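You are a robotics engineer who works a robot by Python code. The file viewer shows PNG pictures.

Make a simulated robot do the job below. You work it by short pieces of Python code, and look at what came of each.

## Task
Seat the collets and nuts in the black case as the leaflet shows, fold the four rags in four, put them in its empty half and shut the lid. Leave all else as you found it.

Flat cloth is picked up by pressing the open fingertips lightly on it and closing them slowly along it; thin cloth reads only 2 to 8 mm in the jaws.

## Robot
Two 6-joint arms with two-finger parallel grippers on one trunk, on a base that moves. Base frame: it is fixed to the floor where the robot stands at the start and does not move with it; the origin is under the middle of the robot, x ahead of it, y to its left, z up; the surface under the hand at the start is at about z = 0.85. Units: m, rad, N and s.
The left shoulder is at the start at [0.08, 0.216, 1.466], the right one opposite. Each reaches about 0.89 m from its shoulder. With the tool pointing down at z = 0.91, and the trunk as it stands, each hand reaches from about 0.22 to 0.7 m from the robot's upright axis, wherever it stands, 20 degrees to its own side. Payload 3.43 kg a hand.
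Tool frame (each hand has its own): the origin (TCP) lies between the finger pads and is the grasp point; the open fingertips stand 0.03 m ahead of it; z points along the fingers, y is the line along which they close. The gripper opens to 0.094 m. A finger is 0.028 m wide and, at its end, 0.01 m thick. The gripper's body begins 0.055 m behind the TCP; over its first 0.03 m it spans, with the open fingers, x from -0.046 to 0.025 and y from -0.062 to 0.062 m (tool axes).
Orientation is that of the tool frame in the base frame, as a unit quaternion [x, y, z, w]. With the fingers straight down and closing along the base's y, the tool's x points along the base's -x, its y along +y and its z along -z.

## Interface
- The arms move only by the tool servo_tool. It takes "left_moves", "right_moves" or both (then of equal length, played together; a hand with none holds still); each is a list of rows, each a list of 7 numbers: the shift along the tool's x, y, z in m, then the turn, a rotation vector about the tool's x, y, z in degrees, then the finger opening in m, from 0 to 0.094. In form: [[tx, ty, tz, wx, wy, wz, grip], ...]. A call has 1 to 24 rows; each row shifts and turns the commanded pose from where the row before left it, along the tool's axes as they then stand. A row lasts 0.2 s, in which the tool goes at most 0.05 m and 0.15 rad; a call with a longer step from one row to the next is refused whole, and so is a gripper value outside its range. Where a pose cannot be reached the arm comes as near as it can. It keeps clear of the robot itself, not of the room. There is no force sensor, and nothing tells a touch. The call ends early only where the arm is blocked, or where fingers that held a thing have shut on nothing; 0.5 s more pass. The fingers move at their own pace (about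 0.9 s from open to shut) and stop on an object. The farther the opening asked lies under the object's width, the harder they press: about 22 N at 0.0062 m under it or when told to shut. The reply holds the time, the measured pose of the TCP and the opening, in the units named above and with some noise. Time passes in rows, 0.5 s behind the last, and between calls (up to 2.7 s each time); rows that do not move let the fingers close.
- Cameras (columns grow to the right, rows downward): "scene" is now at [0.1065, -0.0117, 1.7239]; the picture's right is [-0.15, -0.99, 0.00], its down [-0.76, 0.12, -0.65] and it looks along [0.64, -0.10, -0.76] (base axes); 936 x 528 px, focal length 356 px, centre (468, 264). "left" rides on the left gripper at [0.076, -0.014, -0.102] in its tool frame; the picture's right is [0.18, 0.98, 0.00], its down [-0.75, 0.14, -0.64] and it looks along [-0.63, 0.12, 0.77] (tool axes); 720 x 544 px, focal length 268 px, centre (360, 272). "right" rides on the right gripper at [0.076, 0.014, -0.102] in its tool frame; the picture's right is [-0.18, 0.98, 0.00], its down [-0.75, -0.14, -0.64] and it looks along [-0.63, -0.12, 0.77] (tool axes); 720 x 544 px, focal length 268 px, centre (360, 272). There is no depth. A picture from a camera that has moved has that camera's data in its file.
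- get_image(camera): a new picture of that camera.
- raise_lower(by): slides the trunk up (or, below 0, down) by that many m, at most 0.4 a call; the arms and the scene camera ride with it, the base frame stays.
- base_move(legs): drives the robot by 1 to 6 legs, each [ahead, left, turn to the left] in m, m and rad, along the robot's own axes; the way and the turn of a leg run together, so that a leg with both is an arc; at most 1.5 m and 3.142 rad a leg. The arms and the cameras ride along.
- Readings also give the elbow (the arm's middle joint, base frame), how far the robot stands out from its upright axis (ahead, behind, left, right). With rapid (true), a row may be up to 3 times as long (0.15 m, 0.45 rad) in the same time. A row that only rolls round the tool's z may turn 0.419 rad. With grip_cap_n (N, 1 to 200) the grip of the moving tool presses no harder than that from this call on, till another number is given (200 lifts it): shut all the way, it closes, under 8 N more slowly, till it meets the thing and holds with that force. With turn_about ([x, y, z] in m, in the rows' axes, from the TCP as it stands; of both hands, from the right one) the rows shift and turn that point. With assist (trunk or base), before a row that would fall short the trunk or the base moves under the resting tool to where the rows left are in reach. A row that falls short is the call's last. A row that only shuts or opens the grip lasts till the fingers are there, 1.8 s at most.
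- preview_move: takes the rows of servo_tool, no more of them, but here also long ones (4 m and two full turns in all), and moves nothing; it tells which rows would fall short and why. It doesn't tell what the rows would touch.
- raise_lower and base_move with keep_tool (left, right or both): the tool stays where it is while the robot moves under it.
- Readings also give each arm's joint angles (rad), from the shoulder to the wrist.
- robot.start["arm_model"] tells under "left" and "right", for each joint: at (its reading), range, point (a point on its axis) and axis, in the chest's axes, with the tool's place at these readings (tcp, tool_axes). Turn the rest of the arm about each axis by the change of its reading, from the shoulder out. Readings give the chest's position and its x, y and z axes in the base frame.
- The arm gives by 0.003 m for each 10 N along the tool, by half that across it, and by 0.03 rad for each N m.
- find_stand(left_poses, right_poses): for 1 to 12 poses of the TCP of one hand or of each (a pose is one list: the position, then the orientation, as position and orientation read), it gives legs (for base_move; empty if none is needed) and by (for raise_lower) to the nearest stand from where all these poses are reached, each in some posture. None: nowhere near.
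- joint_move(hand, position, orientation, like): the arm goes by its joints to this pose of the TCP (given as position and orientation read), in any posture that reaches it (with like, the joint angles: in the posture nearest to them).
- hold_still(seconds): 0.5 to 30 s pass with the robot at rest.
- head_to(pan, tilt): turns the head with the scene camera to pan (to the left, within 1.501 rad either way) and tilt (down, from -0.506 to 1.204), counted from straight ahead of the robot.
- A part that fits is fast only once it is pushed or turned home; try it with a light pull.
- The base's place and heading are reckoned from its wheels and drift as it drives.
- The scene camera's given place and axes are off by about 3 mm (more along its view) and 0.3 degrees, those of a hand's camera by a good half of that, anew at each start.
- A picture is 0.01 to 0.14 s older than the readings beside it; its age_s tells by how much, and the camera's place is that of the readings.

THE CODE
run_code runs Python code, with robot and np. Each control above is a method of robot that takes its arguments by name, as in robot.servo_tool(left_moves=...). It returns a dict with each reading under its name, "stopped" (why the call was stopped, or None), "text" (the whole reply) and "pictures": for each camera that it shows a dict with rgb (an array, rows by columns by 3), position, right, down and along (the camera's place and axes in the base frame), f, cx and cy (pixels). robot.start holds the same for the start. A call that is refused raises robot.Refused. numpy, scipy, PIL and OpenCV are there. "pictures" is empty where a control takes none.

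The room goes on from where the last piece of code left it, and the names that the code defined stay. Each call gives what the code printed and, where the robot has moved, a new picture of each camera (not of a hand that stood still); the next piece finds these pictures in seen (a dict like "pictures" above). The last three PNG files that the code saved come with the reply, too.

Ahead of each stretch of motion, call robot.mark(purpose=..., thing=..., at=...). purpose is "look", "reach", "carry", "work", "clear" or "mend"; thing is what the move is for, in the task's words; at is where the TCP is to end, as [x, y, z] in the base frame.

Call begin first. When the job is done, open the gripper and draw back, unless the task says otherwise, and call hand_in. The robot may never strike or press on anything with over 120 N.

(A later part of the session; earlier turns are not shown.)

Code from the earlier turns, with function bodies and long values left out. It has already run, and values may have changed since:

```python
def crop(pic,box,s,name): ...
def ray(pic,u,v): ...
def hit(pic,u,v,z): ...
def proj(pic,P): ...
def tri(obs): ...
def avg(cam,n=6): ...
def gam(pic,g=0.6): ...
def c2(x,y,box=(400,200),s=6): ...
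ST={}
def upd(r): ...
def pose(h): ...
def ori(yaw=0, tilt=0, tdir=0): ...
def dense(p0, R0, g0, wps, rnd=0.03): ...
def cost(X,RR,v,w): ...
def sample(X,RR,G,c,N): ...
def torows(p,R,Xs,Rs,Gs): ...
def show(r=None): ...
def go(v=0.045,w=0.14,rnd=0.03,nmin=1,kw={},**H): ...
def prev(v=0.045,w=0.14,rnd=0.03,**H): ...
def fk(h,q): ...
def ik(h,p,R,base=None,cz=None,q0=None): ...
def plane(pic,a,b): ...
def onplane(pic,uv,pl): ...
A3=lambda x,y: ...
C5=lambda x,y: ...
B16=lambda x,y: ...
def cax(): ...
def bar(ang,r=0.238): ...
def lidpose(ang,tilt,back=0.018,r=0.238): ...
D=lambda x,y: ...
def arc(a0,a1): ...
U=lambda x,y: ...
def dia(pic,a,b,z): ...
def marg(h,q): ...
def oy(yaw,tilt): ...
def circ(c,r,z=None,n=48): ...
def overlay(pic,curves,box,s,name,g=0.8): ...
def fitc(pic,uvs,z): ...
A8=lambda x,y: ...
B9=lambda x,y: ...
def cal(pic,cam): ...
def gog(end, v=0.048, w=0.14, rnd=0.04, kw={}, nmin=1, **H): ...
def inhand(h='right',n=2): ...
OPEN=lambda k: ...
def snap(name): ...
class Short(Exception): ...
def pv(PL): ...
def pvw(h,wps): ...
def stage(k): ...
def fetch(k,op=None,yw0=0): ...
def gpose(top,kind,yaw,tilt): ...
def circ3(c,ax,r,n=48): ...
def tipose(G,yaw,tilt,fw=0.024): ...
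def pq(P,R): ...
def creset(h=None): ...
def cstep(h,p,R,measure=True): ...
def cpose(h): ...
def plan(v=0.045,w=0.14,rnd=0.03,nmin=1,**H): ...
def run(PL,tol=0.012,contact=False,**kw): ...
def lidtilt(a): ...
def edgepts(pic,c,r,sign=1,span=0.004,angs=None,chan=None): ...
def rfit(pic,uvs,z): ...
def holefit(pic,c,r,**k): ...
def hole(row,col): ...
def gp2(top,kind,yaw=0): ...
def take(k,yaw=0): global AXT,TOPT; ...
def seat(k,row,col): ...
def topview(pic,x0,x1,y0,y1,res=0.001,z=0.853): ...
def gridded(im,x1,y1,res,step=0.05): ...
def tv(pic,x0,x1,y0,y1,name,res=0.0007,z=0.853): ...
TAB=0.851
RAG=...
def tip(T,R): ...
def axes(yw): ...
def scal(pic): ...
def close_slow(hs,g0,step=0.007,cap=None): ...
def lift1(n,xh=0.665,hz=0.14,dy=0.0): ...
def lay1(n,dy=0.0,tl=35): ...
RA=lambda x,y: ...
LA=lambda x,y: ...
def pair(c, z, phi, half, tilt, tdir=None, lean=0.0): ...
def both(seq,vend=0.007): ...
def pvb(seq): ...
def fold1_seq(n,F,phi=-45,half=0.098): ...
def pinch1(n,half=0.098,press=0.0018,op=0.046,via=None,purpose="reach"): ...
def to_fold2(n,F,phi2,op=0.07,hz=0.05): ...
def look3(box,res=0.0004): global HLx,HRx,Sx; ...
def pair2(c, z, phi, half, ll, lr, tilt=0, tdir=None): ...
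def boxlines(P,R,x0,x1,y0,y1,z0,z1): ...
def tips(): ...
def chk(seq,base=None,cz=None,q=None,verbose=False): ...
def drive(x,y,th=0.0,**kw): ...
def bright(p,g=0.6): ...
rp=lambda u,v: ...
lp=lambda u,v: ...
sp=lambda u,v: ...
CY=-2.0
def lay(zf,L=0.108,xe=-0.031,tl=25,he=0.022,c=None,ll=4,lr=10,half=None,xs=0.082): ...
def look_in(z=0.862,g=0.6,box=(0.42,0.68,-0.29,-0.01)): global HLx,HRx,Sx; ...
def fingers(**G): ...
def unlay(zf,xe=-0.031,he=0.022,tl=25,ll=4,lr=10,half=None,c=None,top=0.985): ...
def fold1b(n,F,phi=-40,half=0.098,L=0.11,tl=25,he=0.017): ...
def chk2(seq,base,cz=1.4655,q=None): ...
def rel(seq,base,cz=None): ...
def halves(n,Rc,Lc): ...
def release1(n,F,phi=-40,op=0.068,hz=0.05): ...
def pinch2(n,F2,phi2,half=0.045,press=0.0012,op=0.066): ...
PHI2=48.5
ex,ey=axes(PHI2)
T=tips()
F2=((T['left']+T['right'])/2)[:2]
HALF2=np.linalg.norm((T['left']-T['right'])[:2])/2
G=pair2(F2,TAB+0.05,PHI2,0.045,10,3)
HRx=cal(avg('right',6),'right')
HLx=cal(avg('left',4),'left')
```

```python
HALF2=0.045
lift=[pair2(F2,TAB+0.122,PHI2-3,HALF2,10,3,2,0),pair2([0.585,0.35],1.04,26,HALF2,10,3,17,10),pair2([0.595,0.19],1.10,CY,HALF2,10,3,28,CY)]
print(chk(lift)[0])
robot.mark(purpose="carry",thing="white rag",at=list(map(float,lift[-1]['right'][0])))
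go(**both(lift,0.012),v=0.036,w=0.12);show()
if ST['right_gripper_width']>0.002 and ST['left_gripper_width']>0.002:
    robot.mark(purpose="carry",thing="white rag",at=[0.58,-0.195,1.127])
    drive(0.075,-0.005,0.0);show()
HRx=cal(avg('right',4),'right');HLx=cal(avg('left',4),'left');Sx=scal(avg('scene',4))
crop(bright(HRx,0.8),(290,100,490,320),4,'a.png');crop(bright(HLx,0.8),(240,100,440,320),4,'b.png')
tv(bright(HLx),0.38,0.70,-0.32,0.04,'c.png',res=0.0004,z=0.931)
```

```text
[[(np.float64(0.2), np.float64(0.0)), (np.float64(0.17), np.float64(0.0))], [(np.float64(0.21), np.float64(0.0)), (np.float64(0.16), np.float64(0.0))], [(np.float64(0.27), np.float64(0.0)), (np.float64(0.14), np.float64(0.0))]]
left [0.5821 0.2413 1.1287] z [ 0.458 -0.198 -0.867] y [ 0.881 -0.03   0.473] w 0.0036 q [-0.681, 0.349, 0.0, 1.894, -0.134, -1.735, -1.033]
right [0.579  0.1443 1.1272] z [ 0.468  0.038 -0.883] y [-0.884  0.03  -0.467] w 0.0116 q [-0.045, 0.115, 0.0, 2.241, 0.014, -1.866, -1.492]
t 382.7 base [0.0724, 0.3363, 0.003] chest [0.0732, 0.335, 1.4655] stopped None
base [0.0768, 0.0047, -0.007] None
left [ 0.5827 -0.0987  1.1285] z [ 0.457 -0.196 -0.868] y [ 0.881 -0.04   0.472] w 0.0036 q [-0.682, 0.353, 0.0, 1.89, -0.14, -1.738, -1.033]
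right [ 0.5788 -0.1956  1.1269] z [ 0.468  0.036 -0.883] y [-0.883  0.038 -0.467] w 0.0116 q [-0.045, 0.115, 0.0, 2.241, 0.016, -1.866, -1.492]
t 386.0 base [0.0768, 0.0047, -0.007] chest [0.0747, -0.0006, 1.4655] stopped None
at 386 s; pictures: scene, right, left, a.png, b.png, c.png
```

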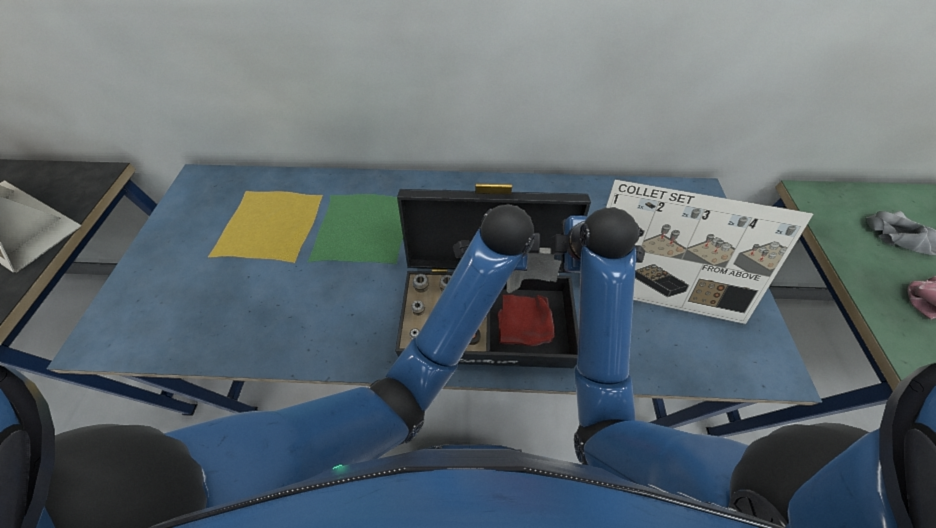

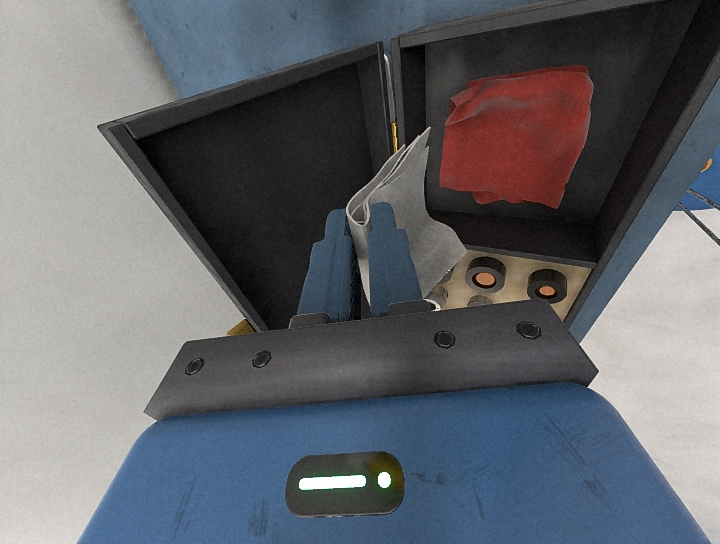

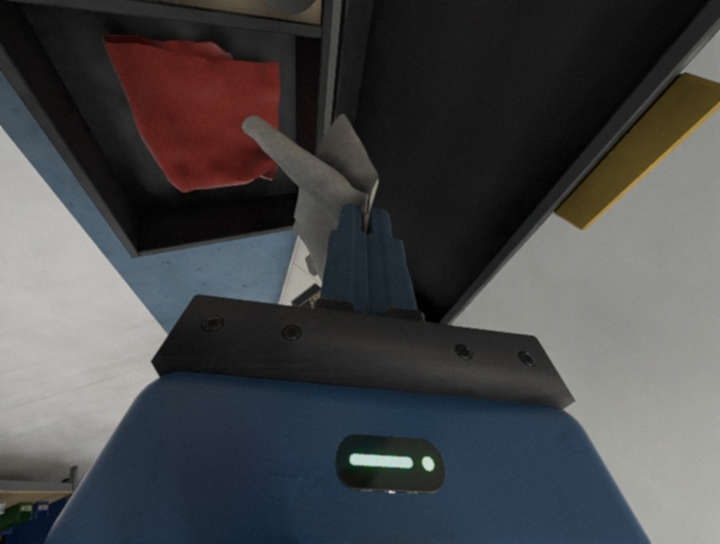

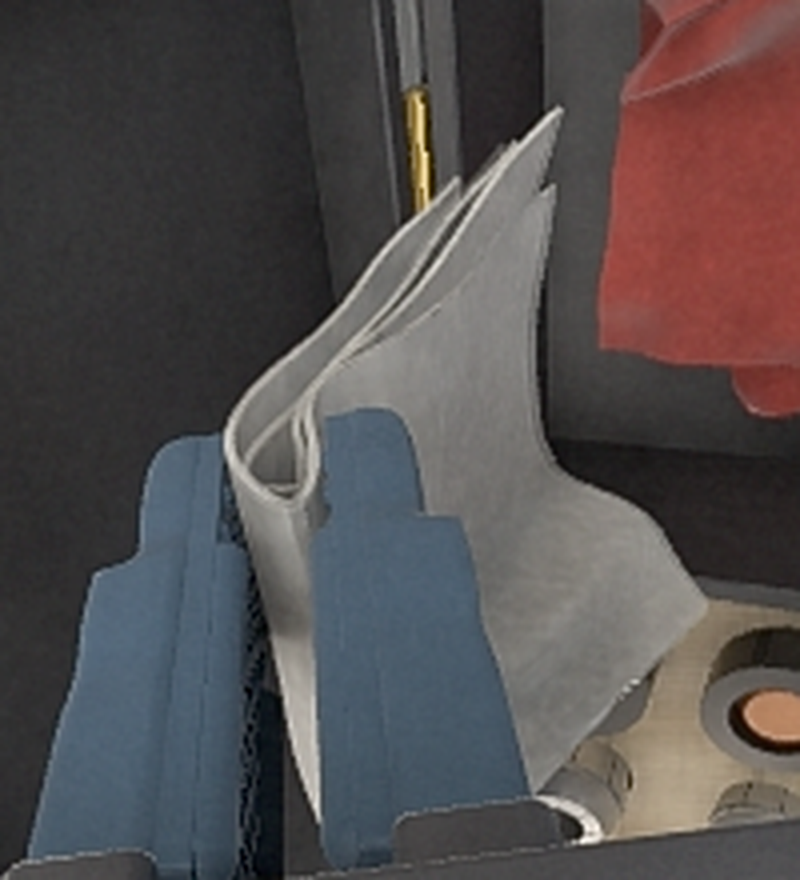

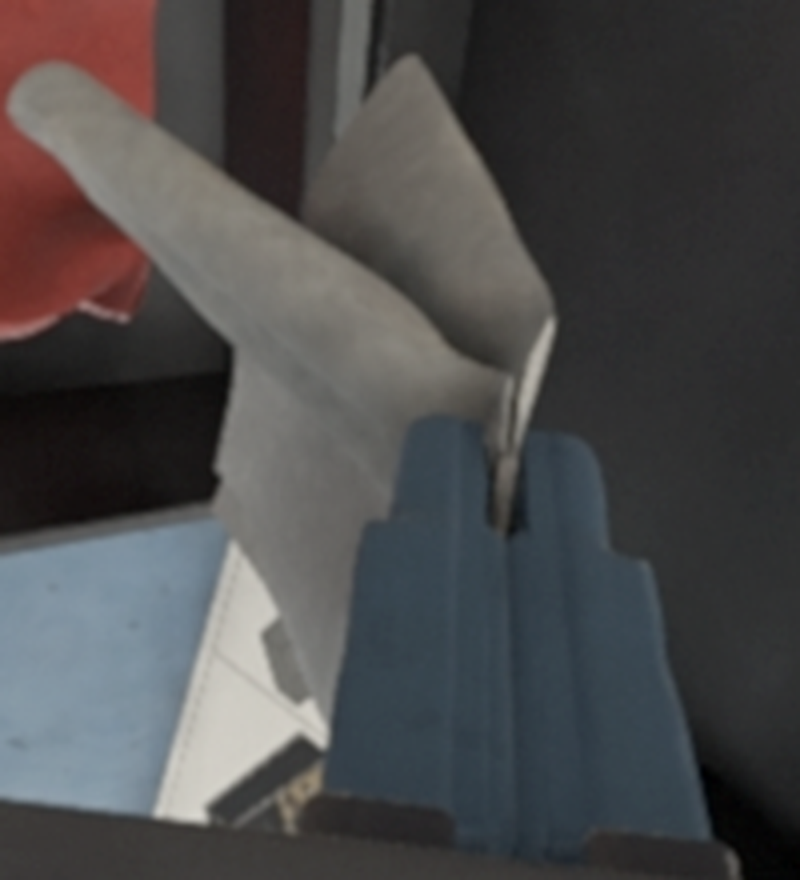

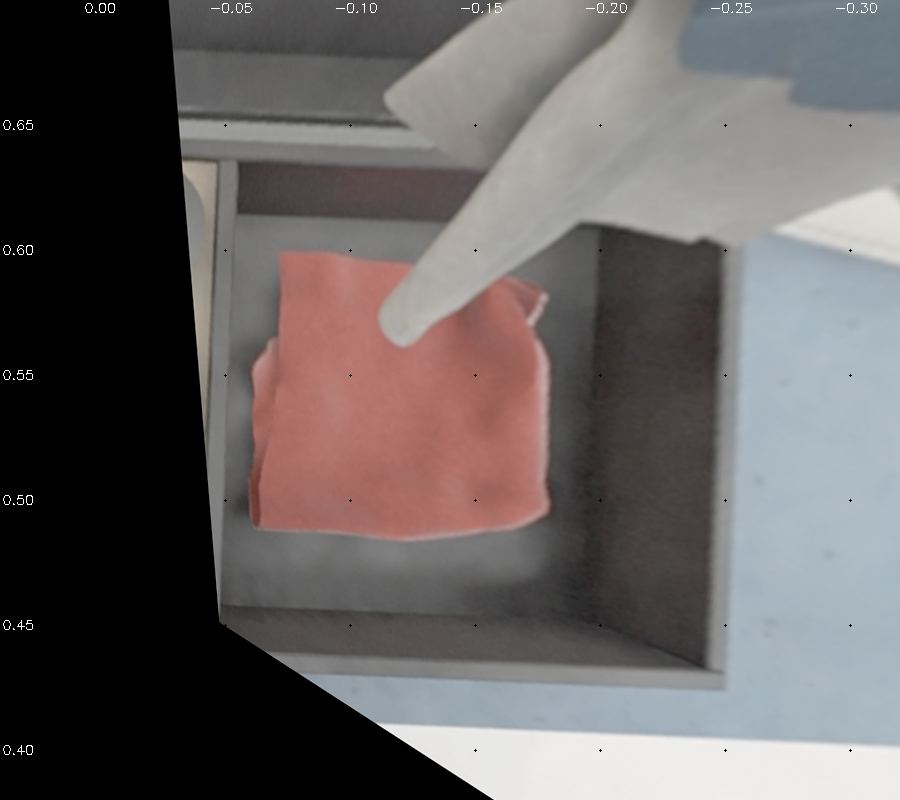

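```python
crop(bright(Sx,0.8),(480,220,640,330),6,'c.png')
print(tips())
print('near crease',tri([(HRx,rp(708,600)),(HLx,lp(25,95))]))
print('free corner',tri([(HRx,rp(562,108)),(HLx,lp(214,505))]))
print('free corner2',tri([(HRx,rp(555,188)),(HLx,lp(215,468))]))
print('hem bend',tri([(HRx,rp(552,470)),(HLx,lp(234,348))]))
```

```text
{'left': array([ 0.5964, -0.1046,  1.1025]), 'right': array([ 0.5929, -0.1945,  1.1004])}
near crease (array([ 0.5579, -0.0926,  0.9879]), [array([-0.8, -0. ]), array([-1.1, -0.1])])
free corner (array([ 0.5902, -0.2061,  0.9795]), [array([ 0.6, -0.1]), array([0.5, 0. ])])
free corner2 (array([ 0.5912, -0.1915,  0.9815]), [array([ 1.3, -0.1]), array([1., 0.])])
hem bend (array([ 0.5891, -0.1386,  1.005 ]), [array([-0.5,  0.1]), array([-0.5, -0. ])])
at 386 s; pictures: c.png
```

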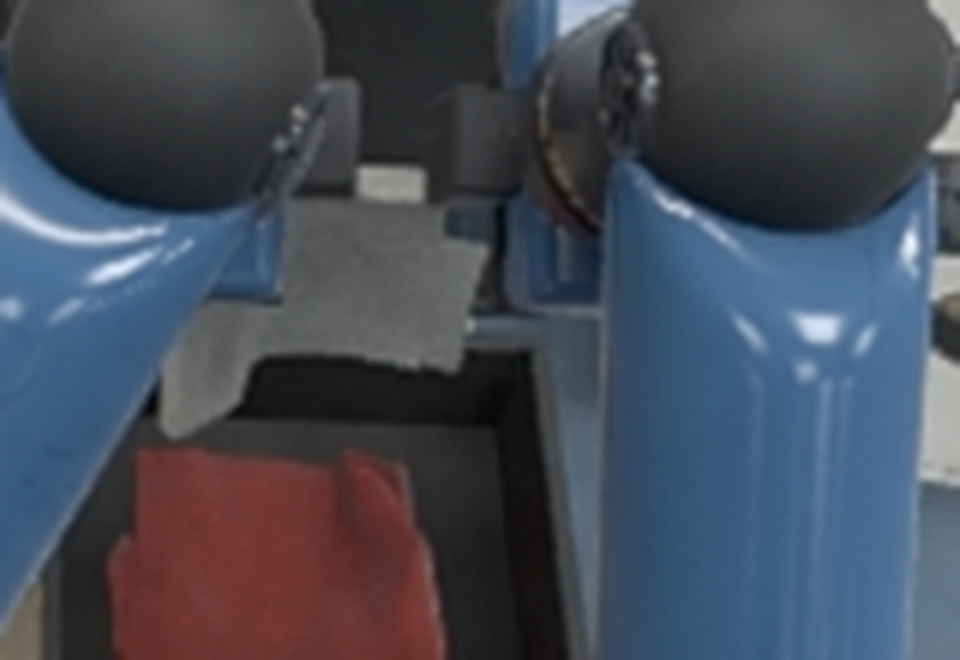

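```python
def LW(x,z,phi,t,y=-0.149,ll=10,lr=3): return pair2([x,y],z,phi,HALF2,ll,lr,t,phi)
sq=[LW(0.598,1.03,-6,32),LW(0.614,0.984,-17,36),LW(0.585,0.976,-10,36),LW(0.560,0.961,-6,34)]
print(chk(sq)[0])
H=both(sq,0.008)
for h in H: H[h][1]=(*H[h][1][:2],None,0.010)
robot.mark(purpose="carry",thing="white rag",at=list(map(float,LW(0.497,0.887,CY,25)['right'][0])))
go(**H,v=0.026,rnd=0.008);show()
HRx=cal(avg('right',4),'right');HLx=cal(avg('left',4),'left');Sx=scal(avg('scene',4))
crop(bright(HRx,0.8),(240,100,490,320),4,'a.png');crop(bright(HLx,0.8),(240,100,490,320),4,'b.png');crop(bright(Sx,0.8),(460,250,620,370),6,'c.png')
```

```text
[[(np.float64(0.55), np.float64(0.0)), (np.float64(0.42), np.float64(0.0))], [(np.float64(0.8), np.float64(0.0)), (np.float64(0.55), np.float64(0.0))], [(np.float64(0.78), np.float64(0.0)), (np.float64(0.5), np.float64(0.0))], [(np.float64(0.75), np.float64(0.0)), (np.float64(0.49), np.float64(0.0))]]
left [ 0.5485 -0.0964  0.9882] z [ 0.53  -0.232 -0.816] y [ 0.823 -0.09   0.561] w 0.0036 q [-0.745, 0.098, 0.0, 1.737, -0.202, -1.251, -0.976]
right [ 0.5387 -0.1925  0.9871] z [ 0.566 -0.01  -0.824] y [-0.821  0.084 -0.565] w 0.0115 q [-0.096, -0.225, 0.0, 2.077, -0.065, -1.253, -1.391]
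t 388.6 base [0.0768, 0.0049, -0.007] chest [0.0746, 0.0006, 1.4655] stopped None
at 389 s; pictures: scene, right, left, a.png, b.png, c.png
```

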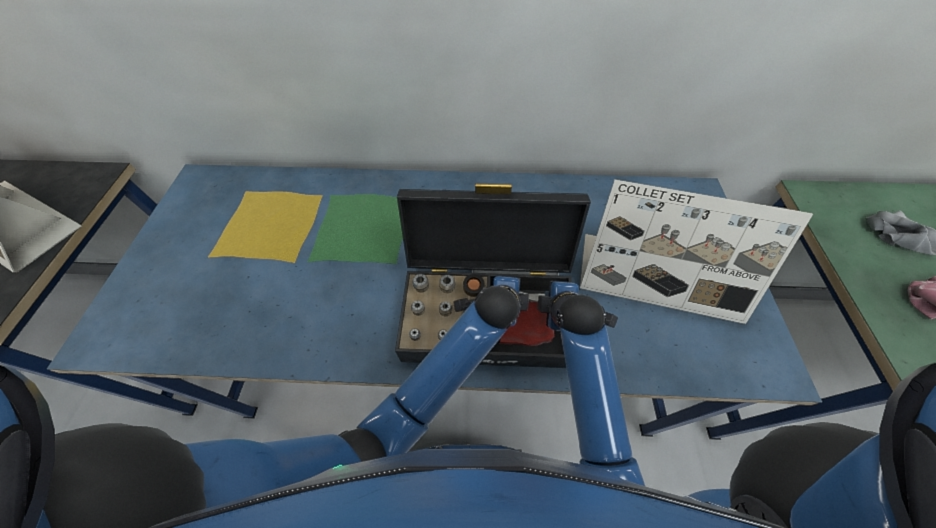

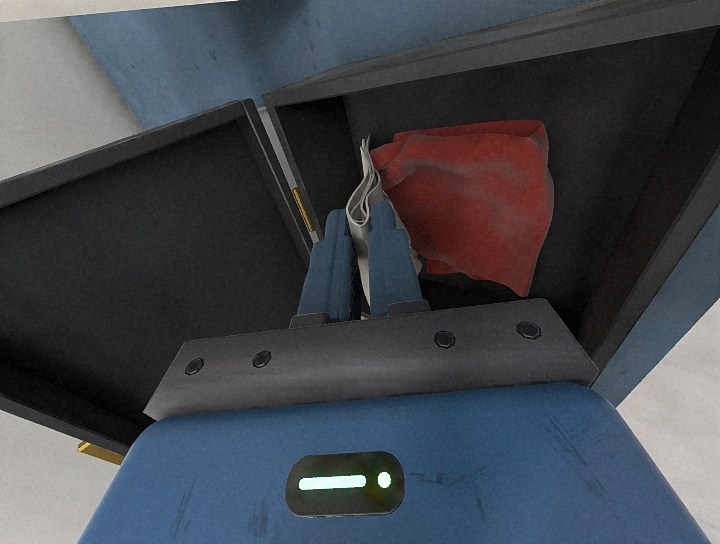

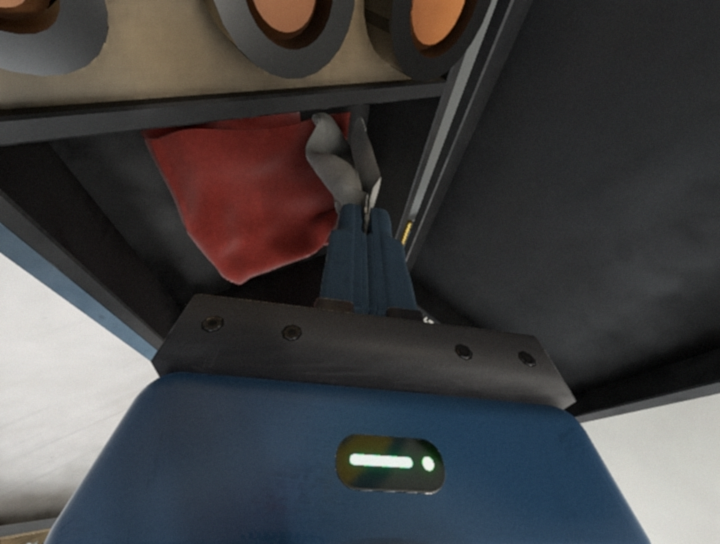

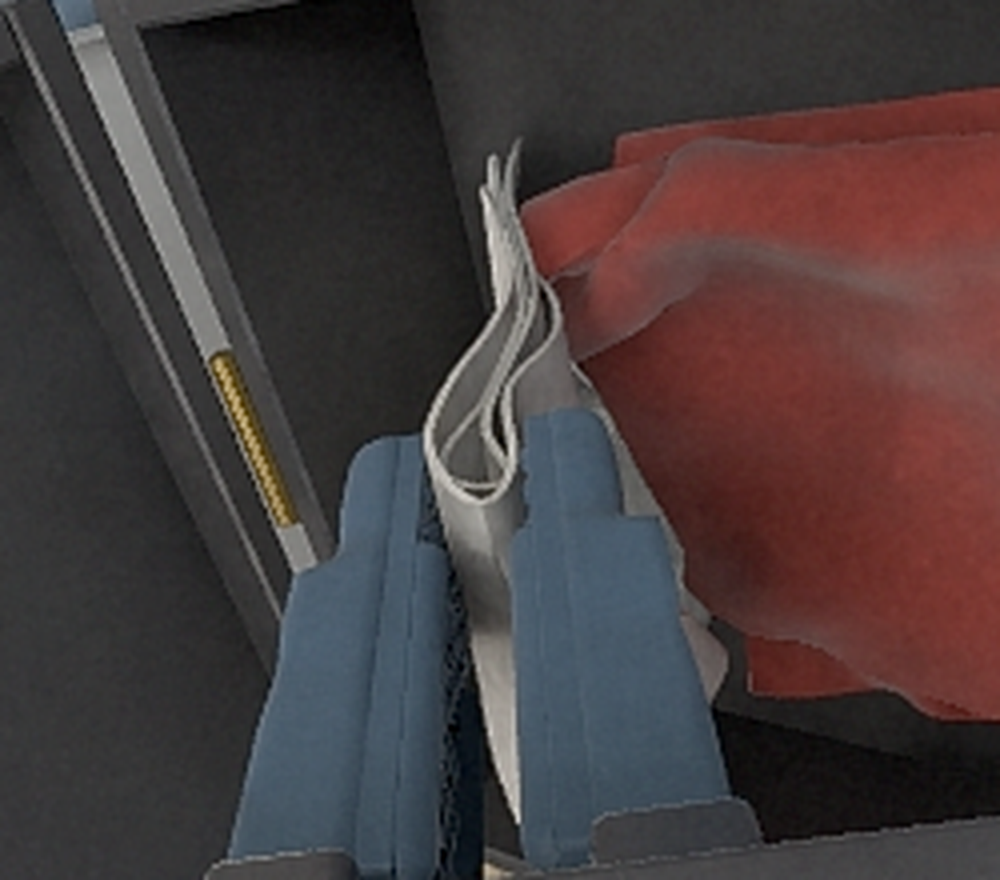

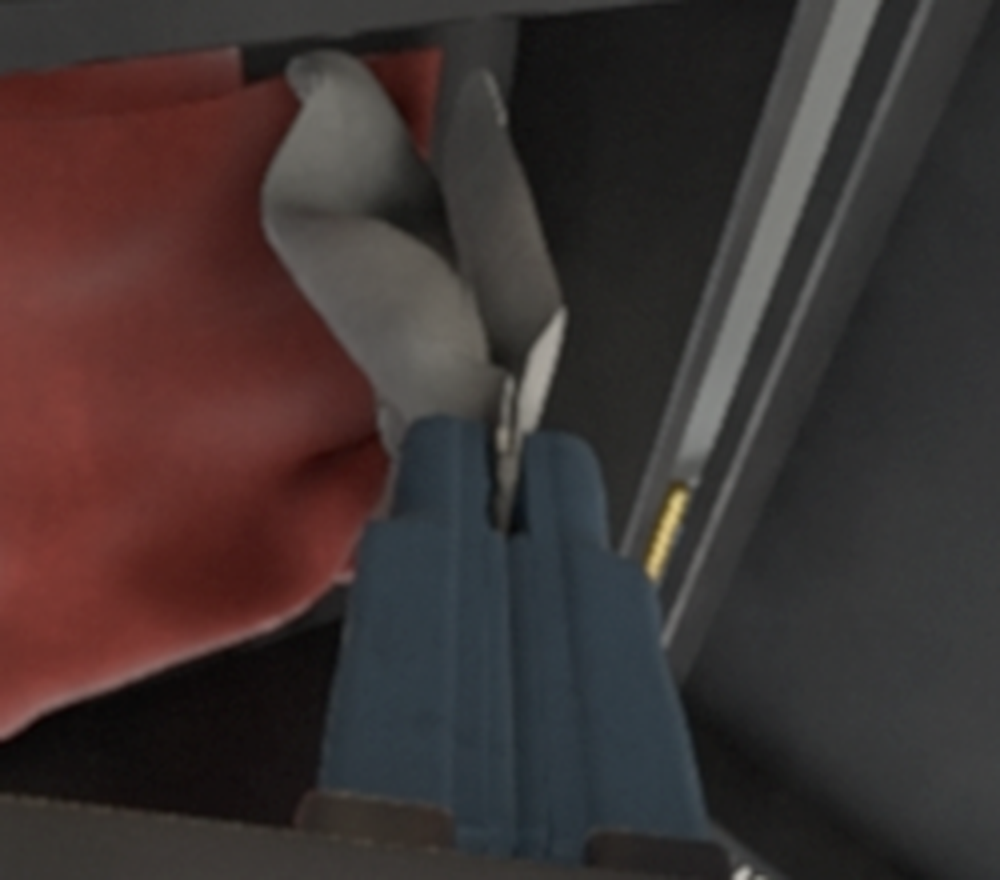

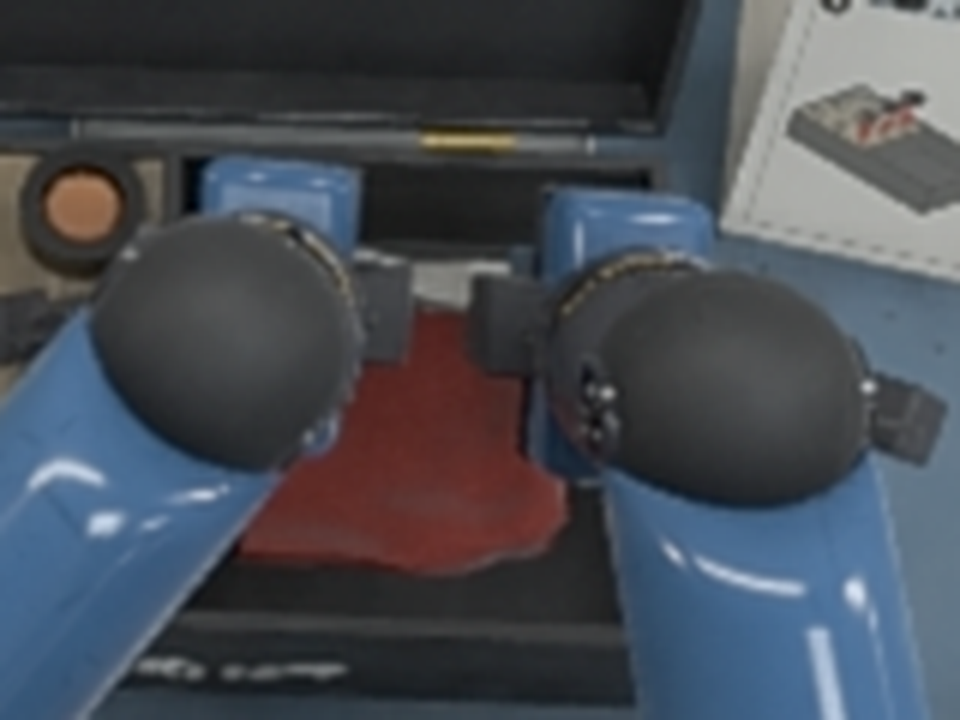

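```python
HRx=cal(avg('right',8),'right');HLx=cal(avg('left',8),'left')
box=(0.44,0.66,-0.26,-0.03)
tv(bright(HRx,0.55),*box,'a.png',res=0.00025,z=0.859);tv(bright(HLx,0.55),*box,'b.png',res=0.00025,z=0.859)
crop(bright(HLx,0.55),(140,100,380,160),5,'c.png')
```

```text
at 389 s; pictures: a.png, b.png, c.png
```

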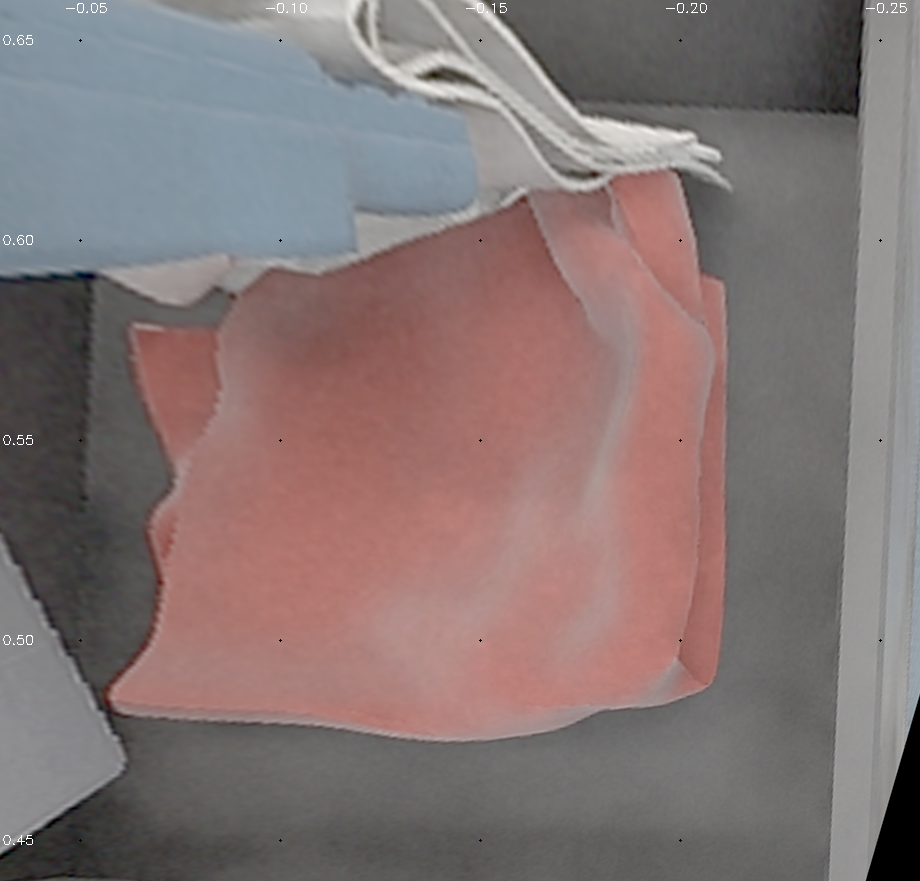

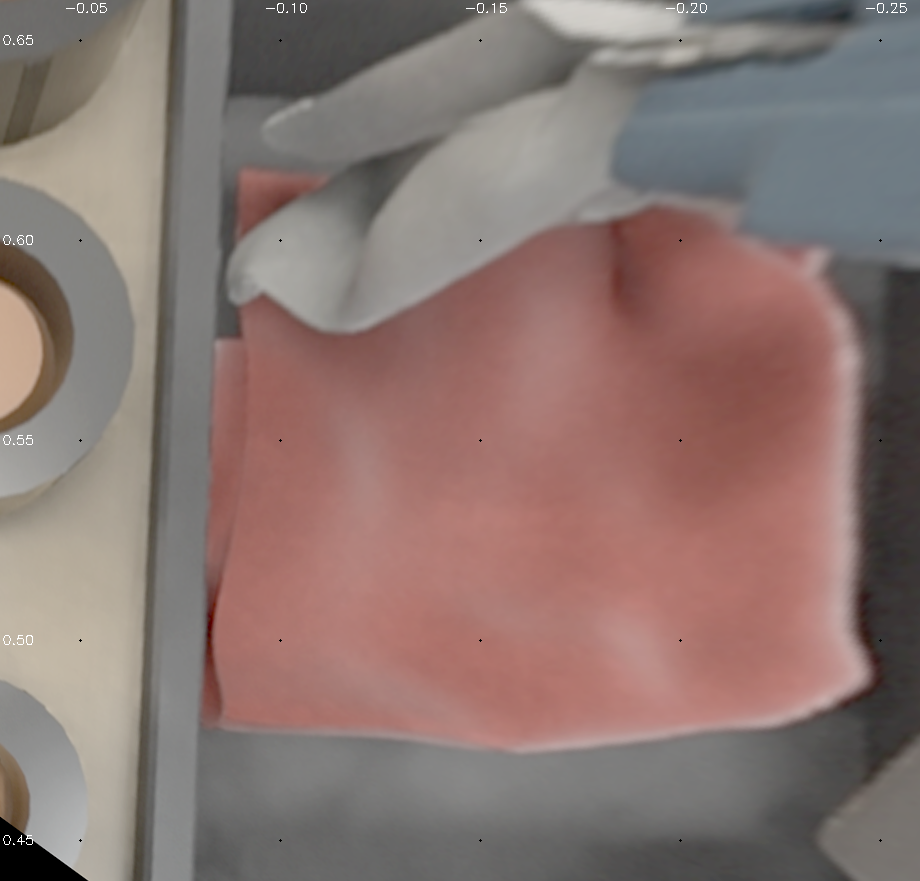

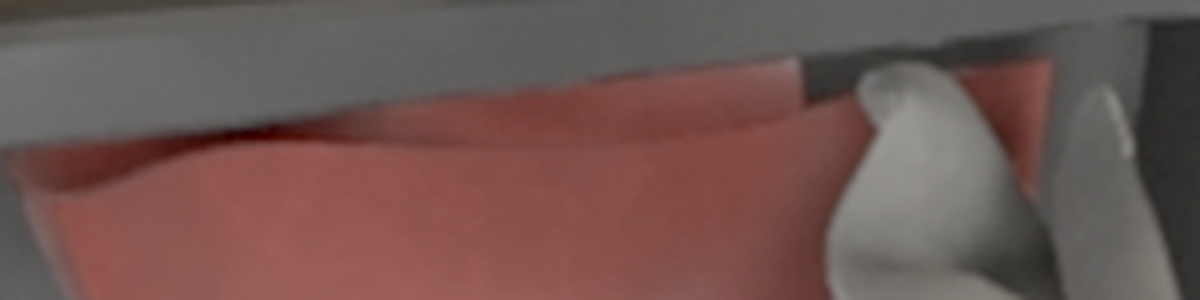

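```python
sq=[LW(0.526,0.929,-3,30),LW(0.497,0.890,0,25)]
robot.mark(purpose="carry",thing="white rag",at=list(map(float,sq[-1]['right'][0])))
go(**both(sq,0.006),v=0.02,rnd=0.01);show();look_in(z=0.868)
crop(bright(HRx,0.8),(200,150,440,320),4,'b.png');crop(bright(HLx,0.8),(300,160,520,330),4,'c.png')
```

```text
left [ 0.4843 -0.0983  0.919 ] z [ 0.416 -0.175 -0.892] y [ 0.906 -0.002  0.423] w 0.0036 q [-0.846, 0.037, 0.0, 1.641, -0.208, -1.258, -0.74]
right [ 0.4833 -0.1952  0.9176] z [ 0.425  0.054 -0.904] y [-0.905  0.003 -0.425] w 0.0116 q [-0.042, -0.312, 0.0, 1.981, 0.04, -1.227, -1.548]
t 390.3 base [0.0768, 0.0049, -0.007] chest [0.0742, 0.0007, 1.4655] stopped None
at 390 s; pictures: scene, right, left, a.png, b.png, c.png
```

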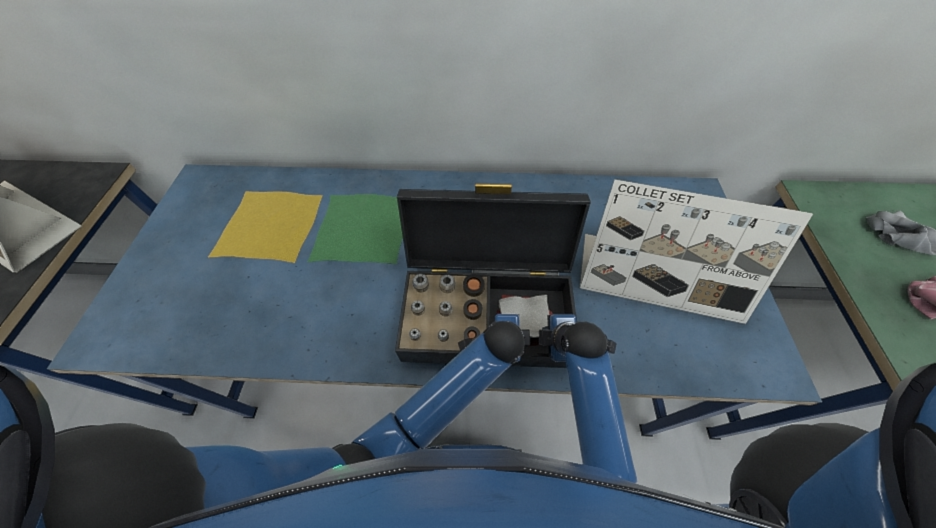

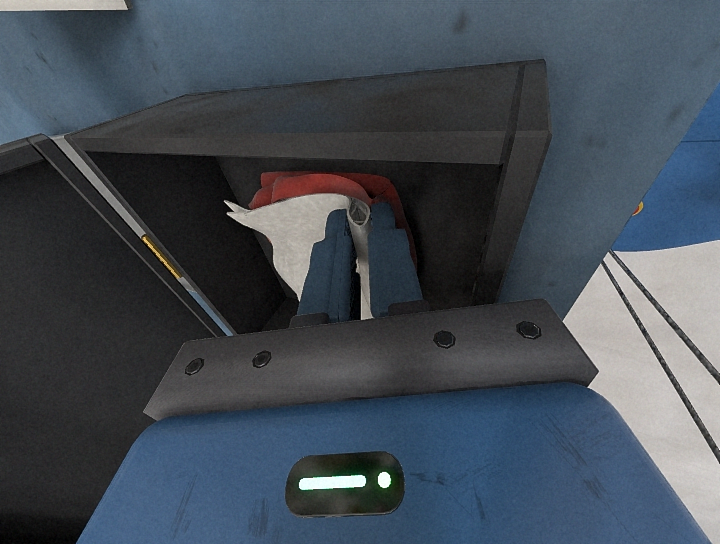

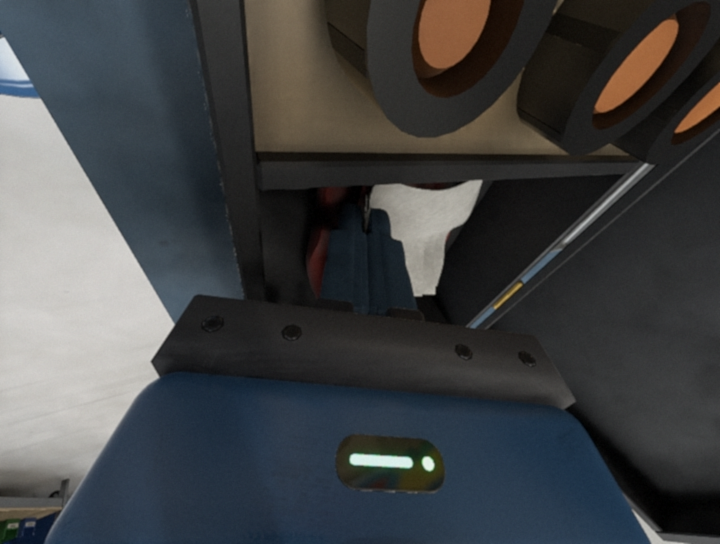

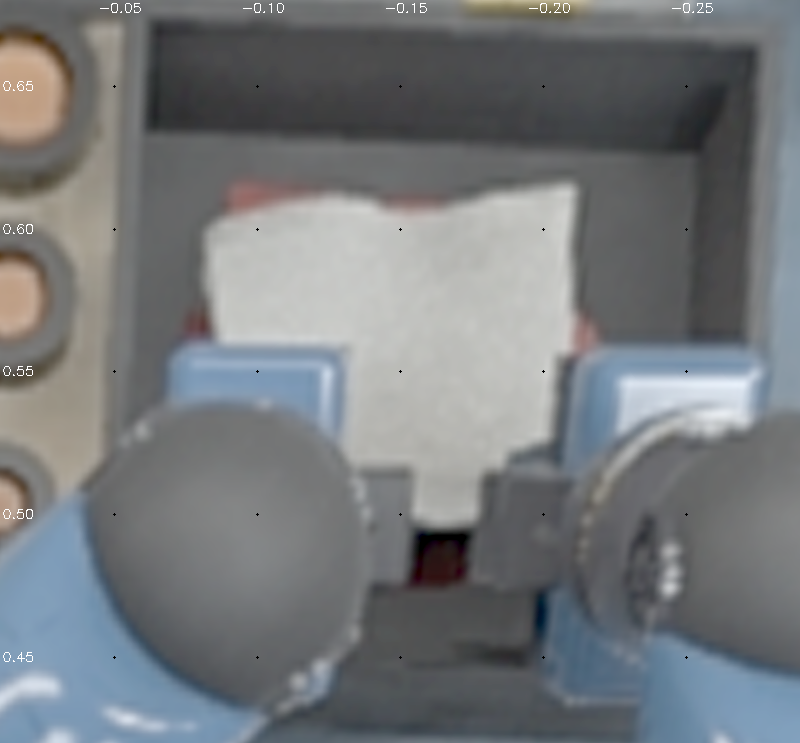

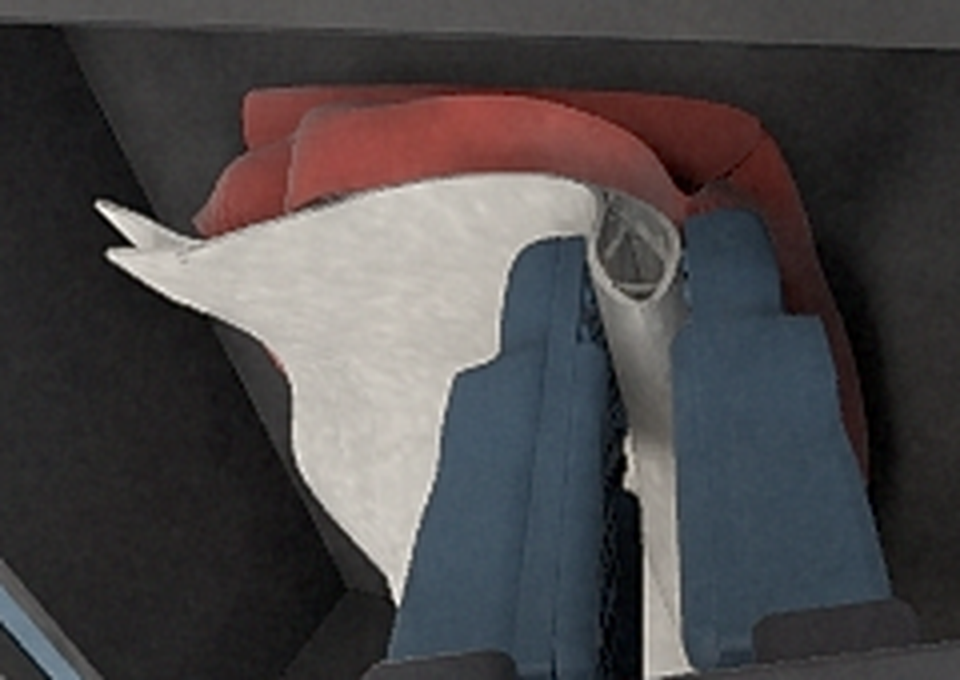

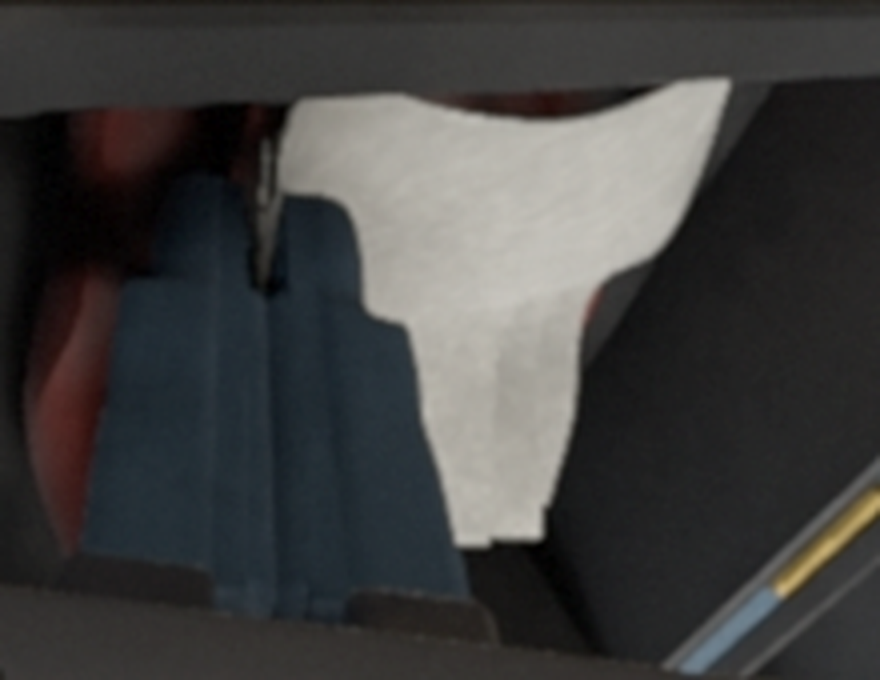

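```python
sq=[LW(0.482,0.909,0,24),pair2([0.475,-0.149],0.985,-2,0.067,7,4,19,-2)]
robot.mark(purpose="clear",thing="white rag",at=list(map(float,sq[-1]['right'][0])))
fingers(left=0.02,right=0.024)
go(**both(sq,0.012),v=0.03,rnd=0.01);show();look_in(z=0.872)
```

```text
left [ 0.468  -0.0781  1.0155] z [ 0.321 -0.132 -0.938] y [ 0.944 -0.029  0.327] w 0.0196 q [-0.82, 0.066, 0.0, 1.944, -0.147, -1.686, -0.841]
right [ 0.4626 -0.2177  1.0145] z [ 0.329  0.055 -0.943] y [-0.944  0.032 -0.328] w 0.0236 q [0.052, -0.271, 0.0, 2.279, 0.075, -1.676, -1.585]
t 392.5 base [0.0768, 0.0049, -0.007] chest [0.0741, 0.0006, 1.4654] stopped None
at 392 s; pictures: scene, right, left, a.png, b.png, c.png
```

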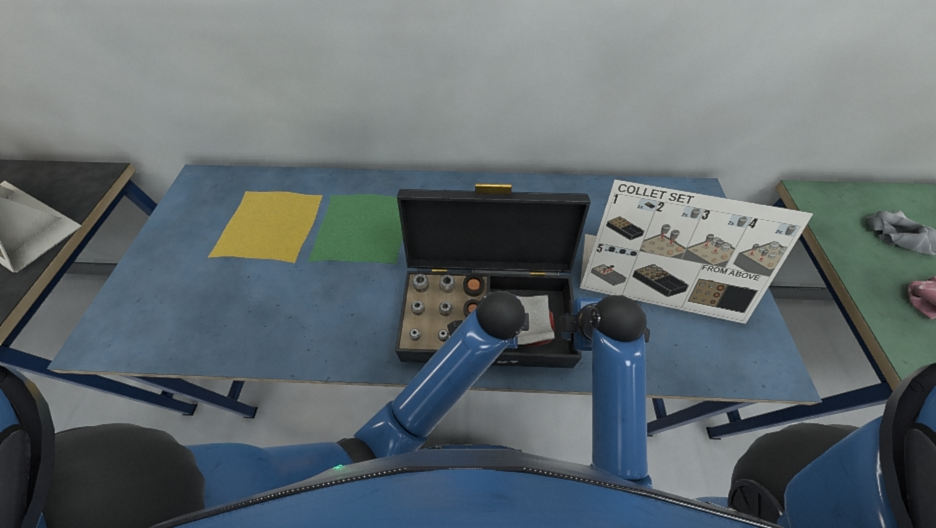

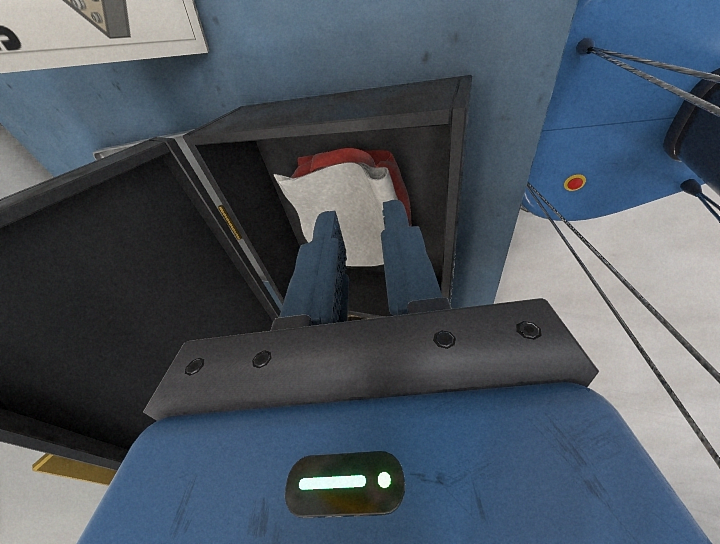

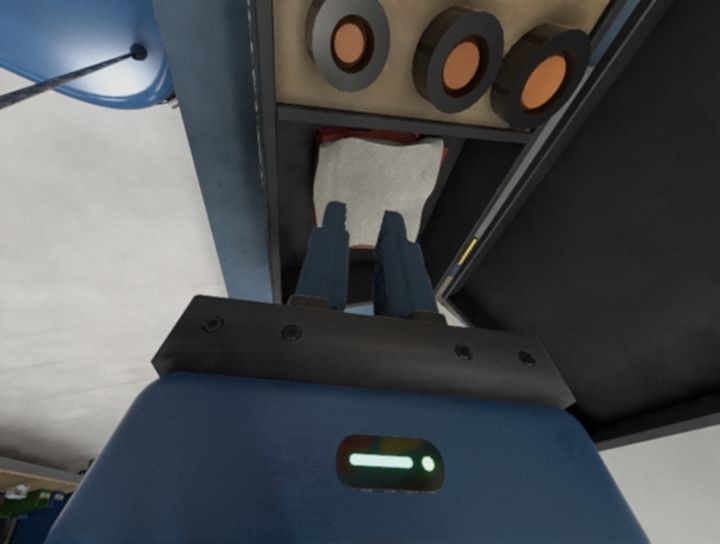

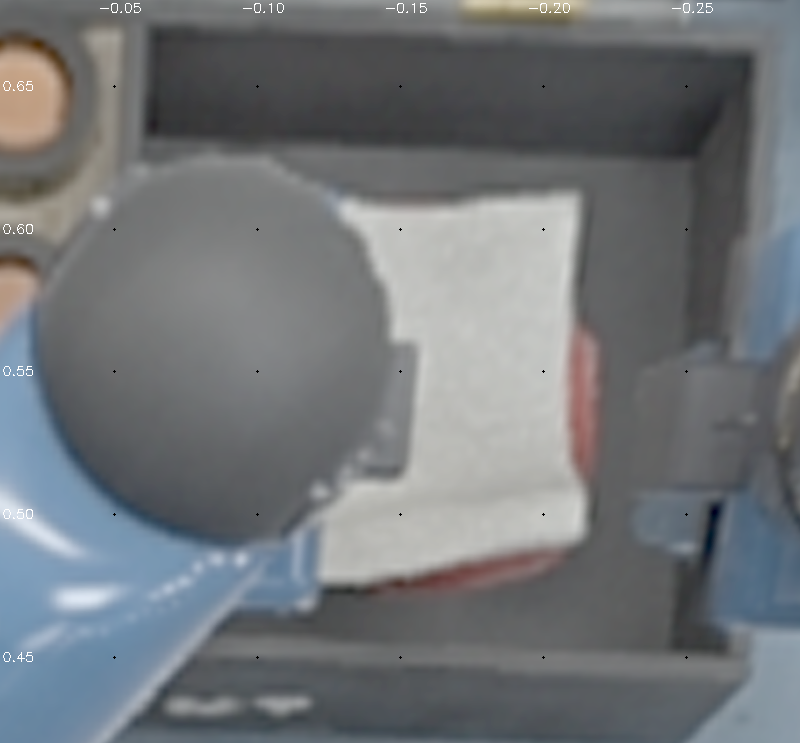

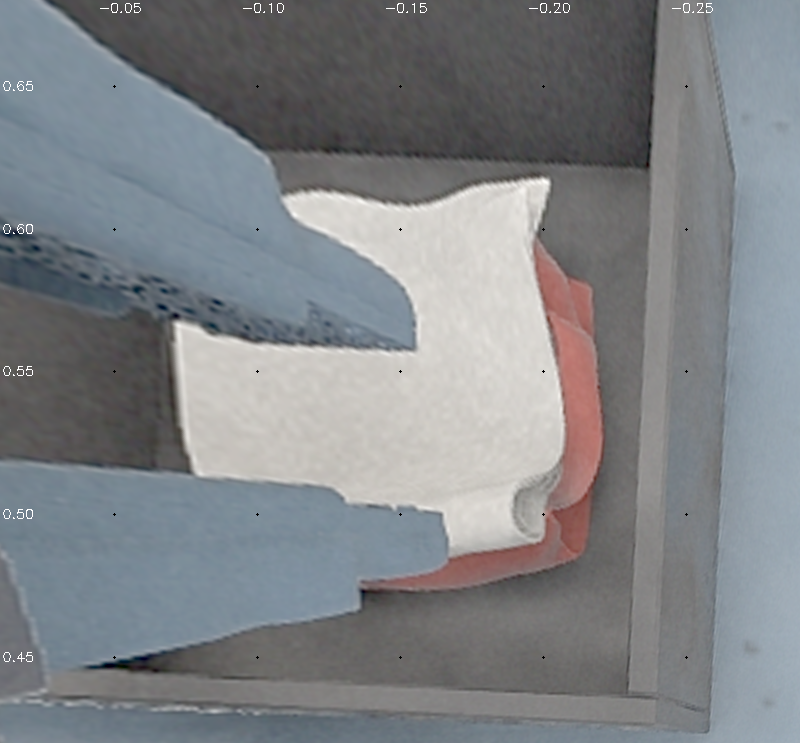

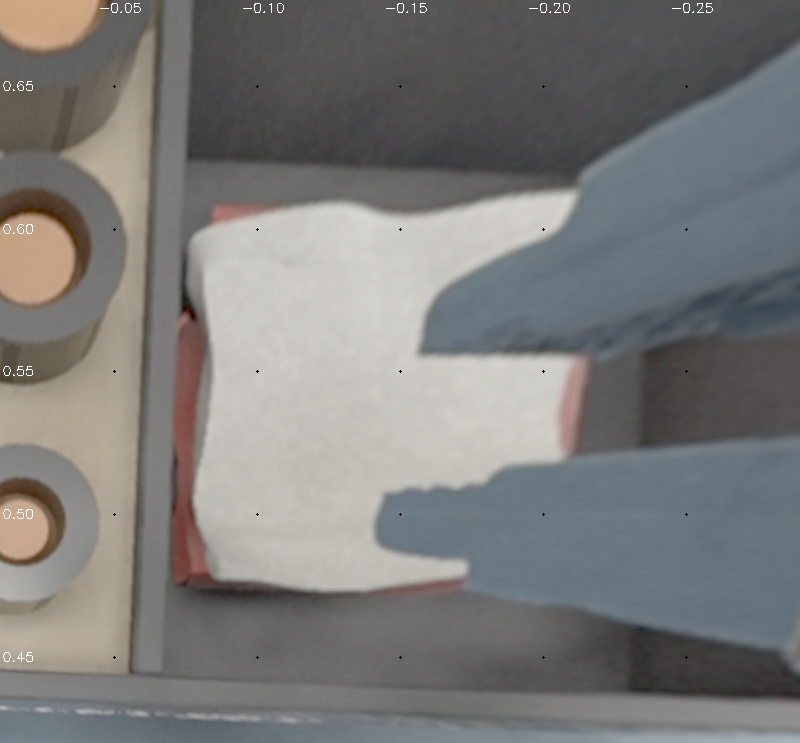

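```python
c,yw=RAG['yellow'];b=[0.19,0.612,0]
Fy=[0.69,0.667];up,down=fold1b('yellow',Fy,L=0.114)
print(chk([pair(c+[0.004,0],TAB,yw,0.098,0)],base=b,cz=1.4655-0.135)[0])
print(pvb(rel([pair(c+[0.004,0],TAB+0.165,yw,0.098,0),pair(c+[0.004,0],TAB+0.133,yw,0.098,0),up[1]]+down+[pair(Fy,TAB+0.07,5,0.08,0,lean=2),pair2(Fy,TAB,50,0.045,10,3),pair2(Fy,TAB+0.122,47,0.045,10,3,2,0)],b)))
robot.mark(purpose="reach",thing="yellow rag",at=[0.865,0.518,0.88])
drive(*b);show()
Sx=scal(avg('scene',6));tv(Sx,0.66,1.06,0.16,0.80,'a.png',res=0.0005)
```

```text
[[(np.float64(0.32), np.float64(0.0)), (np.float64(0.39), np.float64(0.0))]]
every row is in reach
base [0.1819, 0.6195, -0.01] None
left [0.5788 0.5367 1.0144] z [ 0.318 -0.133 -0.939] y [ 0.945 -0.032  0.325] w 0.0196 q [-0.819, 0.063, 0.0, 1.944, -0.145, -1.682, -0.84]
right [0.5736 0.397  1.014 ] z [ 0.33   0.054 -0.943] y [-0.944  0.035 -0.328] w 0.0236 q [0.052, -0.271, 0.0, 2.279, 0.073, -1.676, -1.585]
t 396.2 base [0.1819, 0.6195, -0.01] chest [0.1858, 0.6162, 1.4655] stopped None
at 396 s; pictures: scene, right, left, a.png
```

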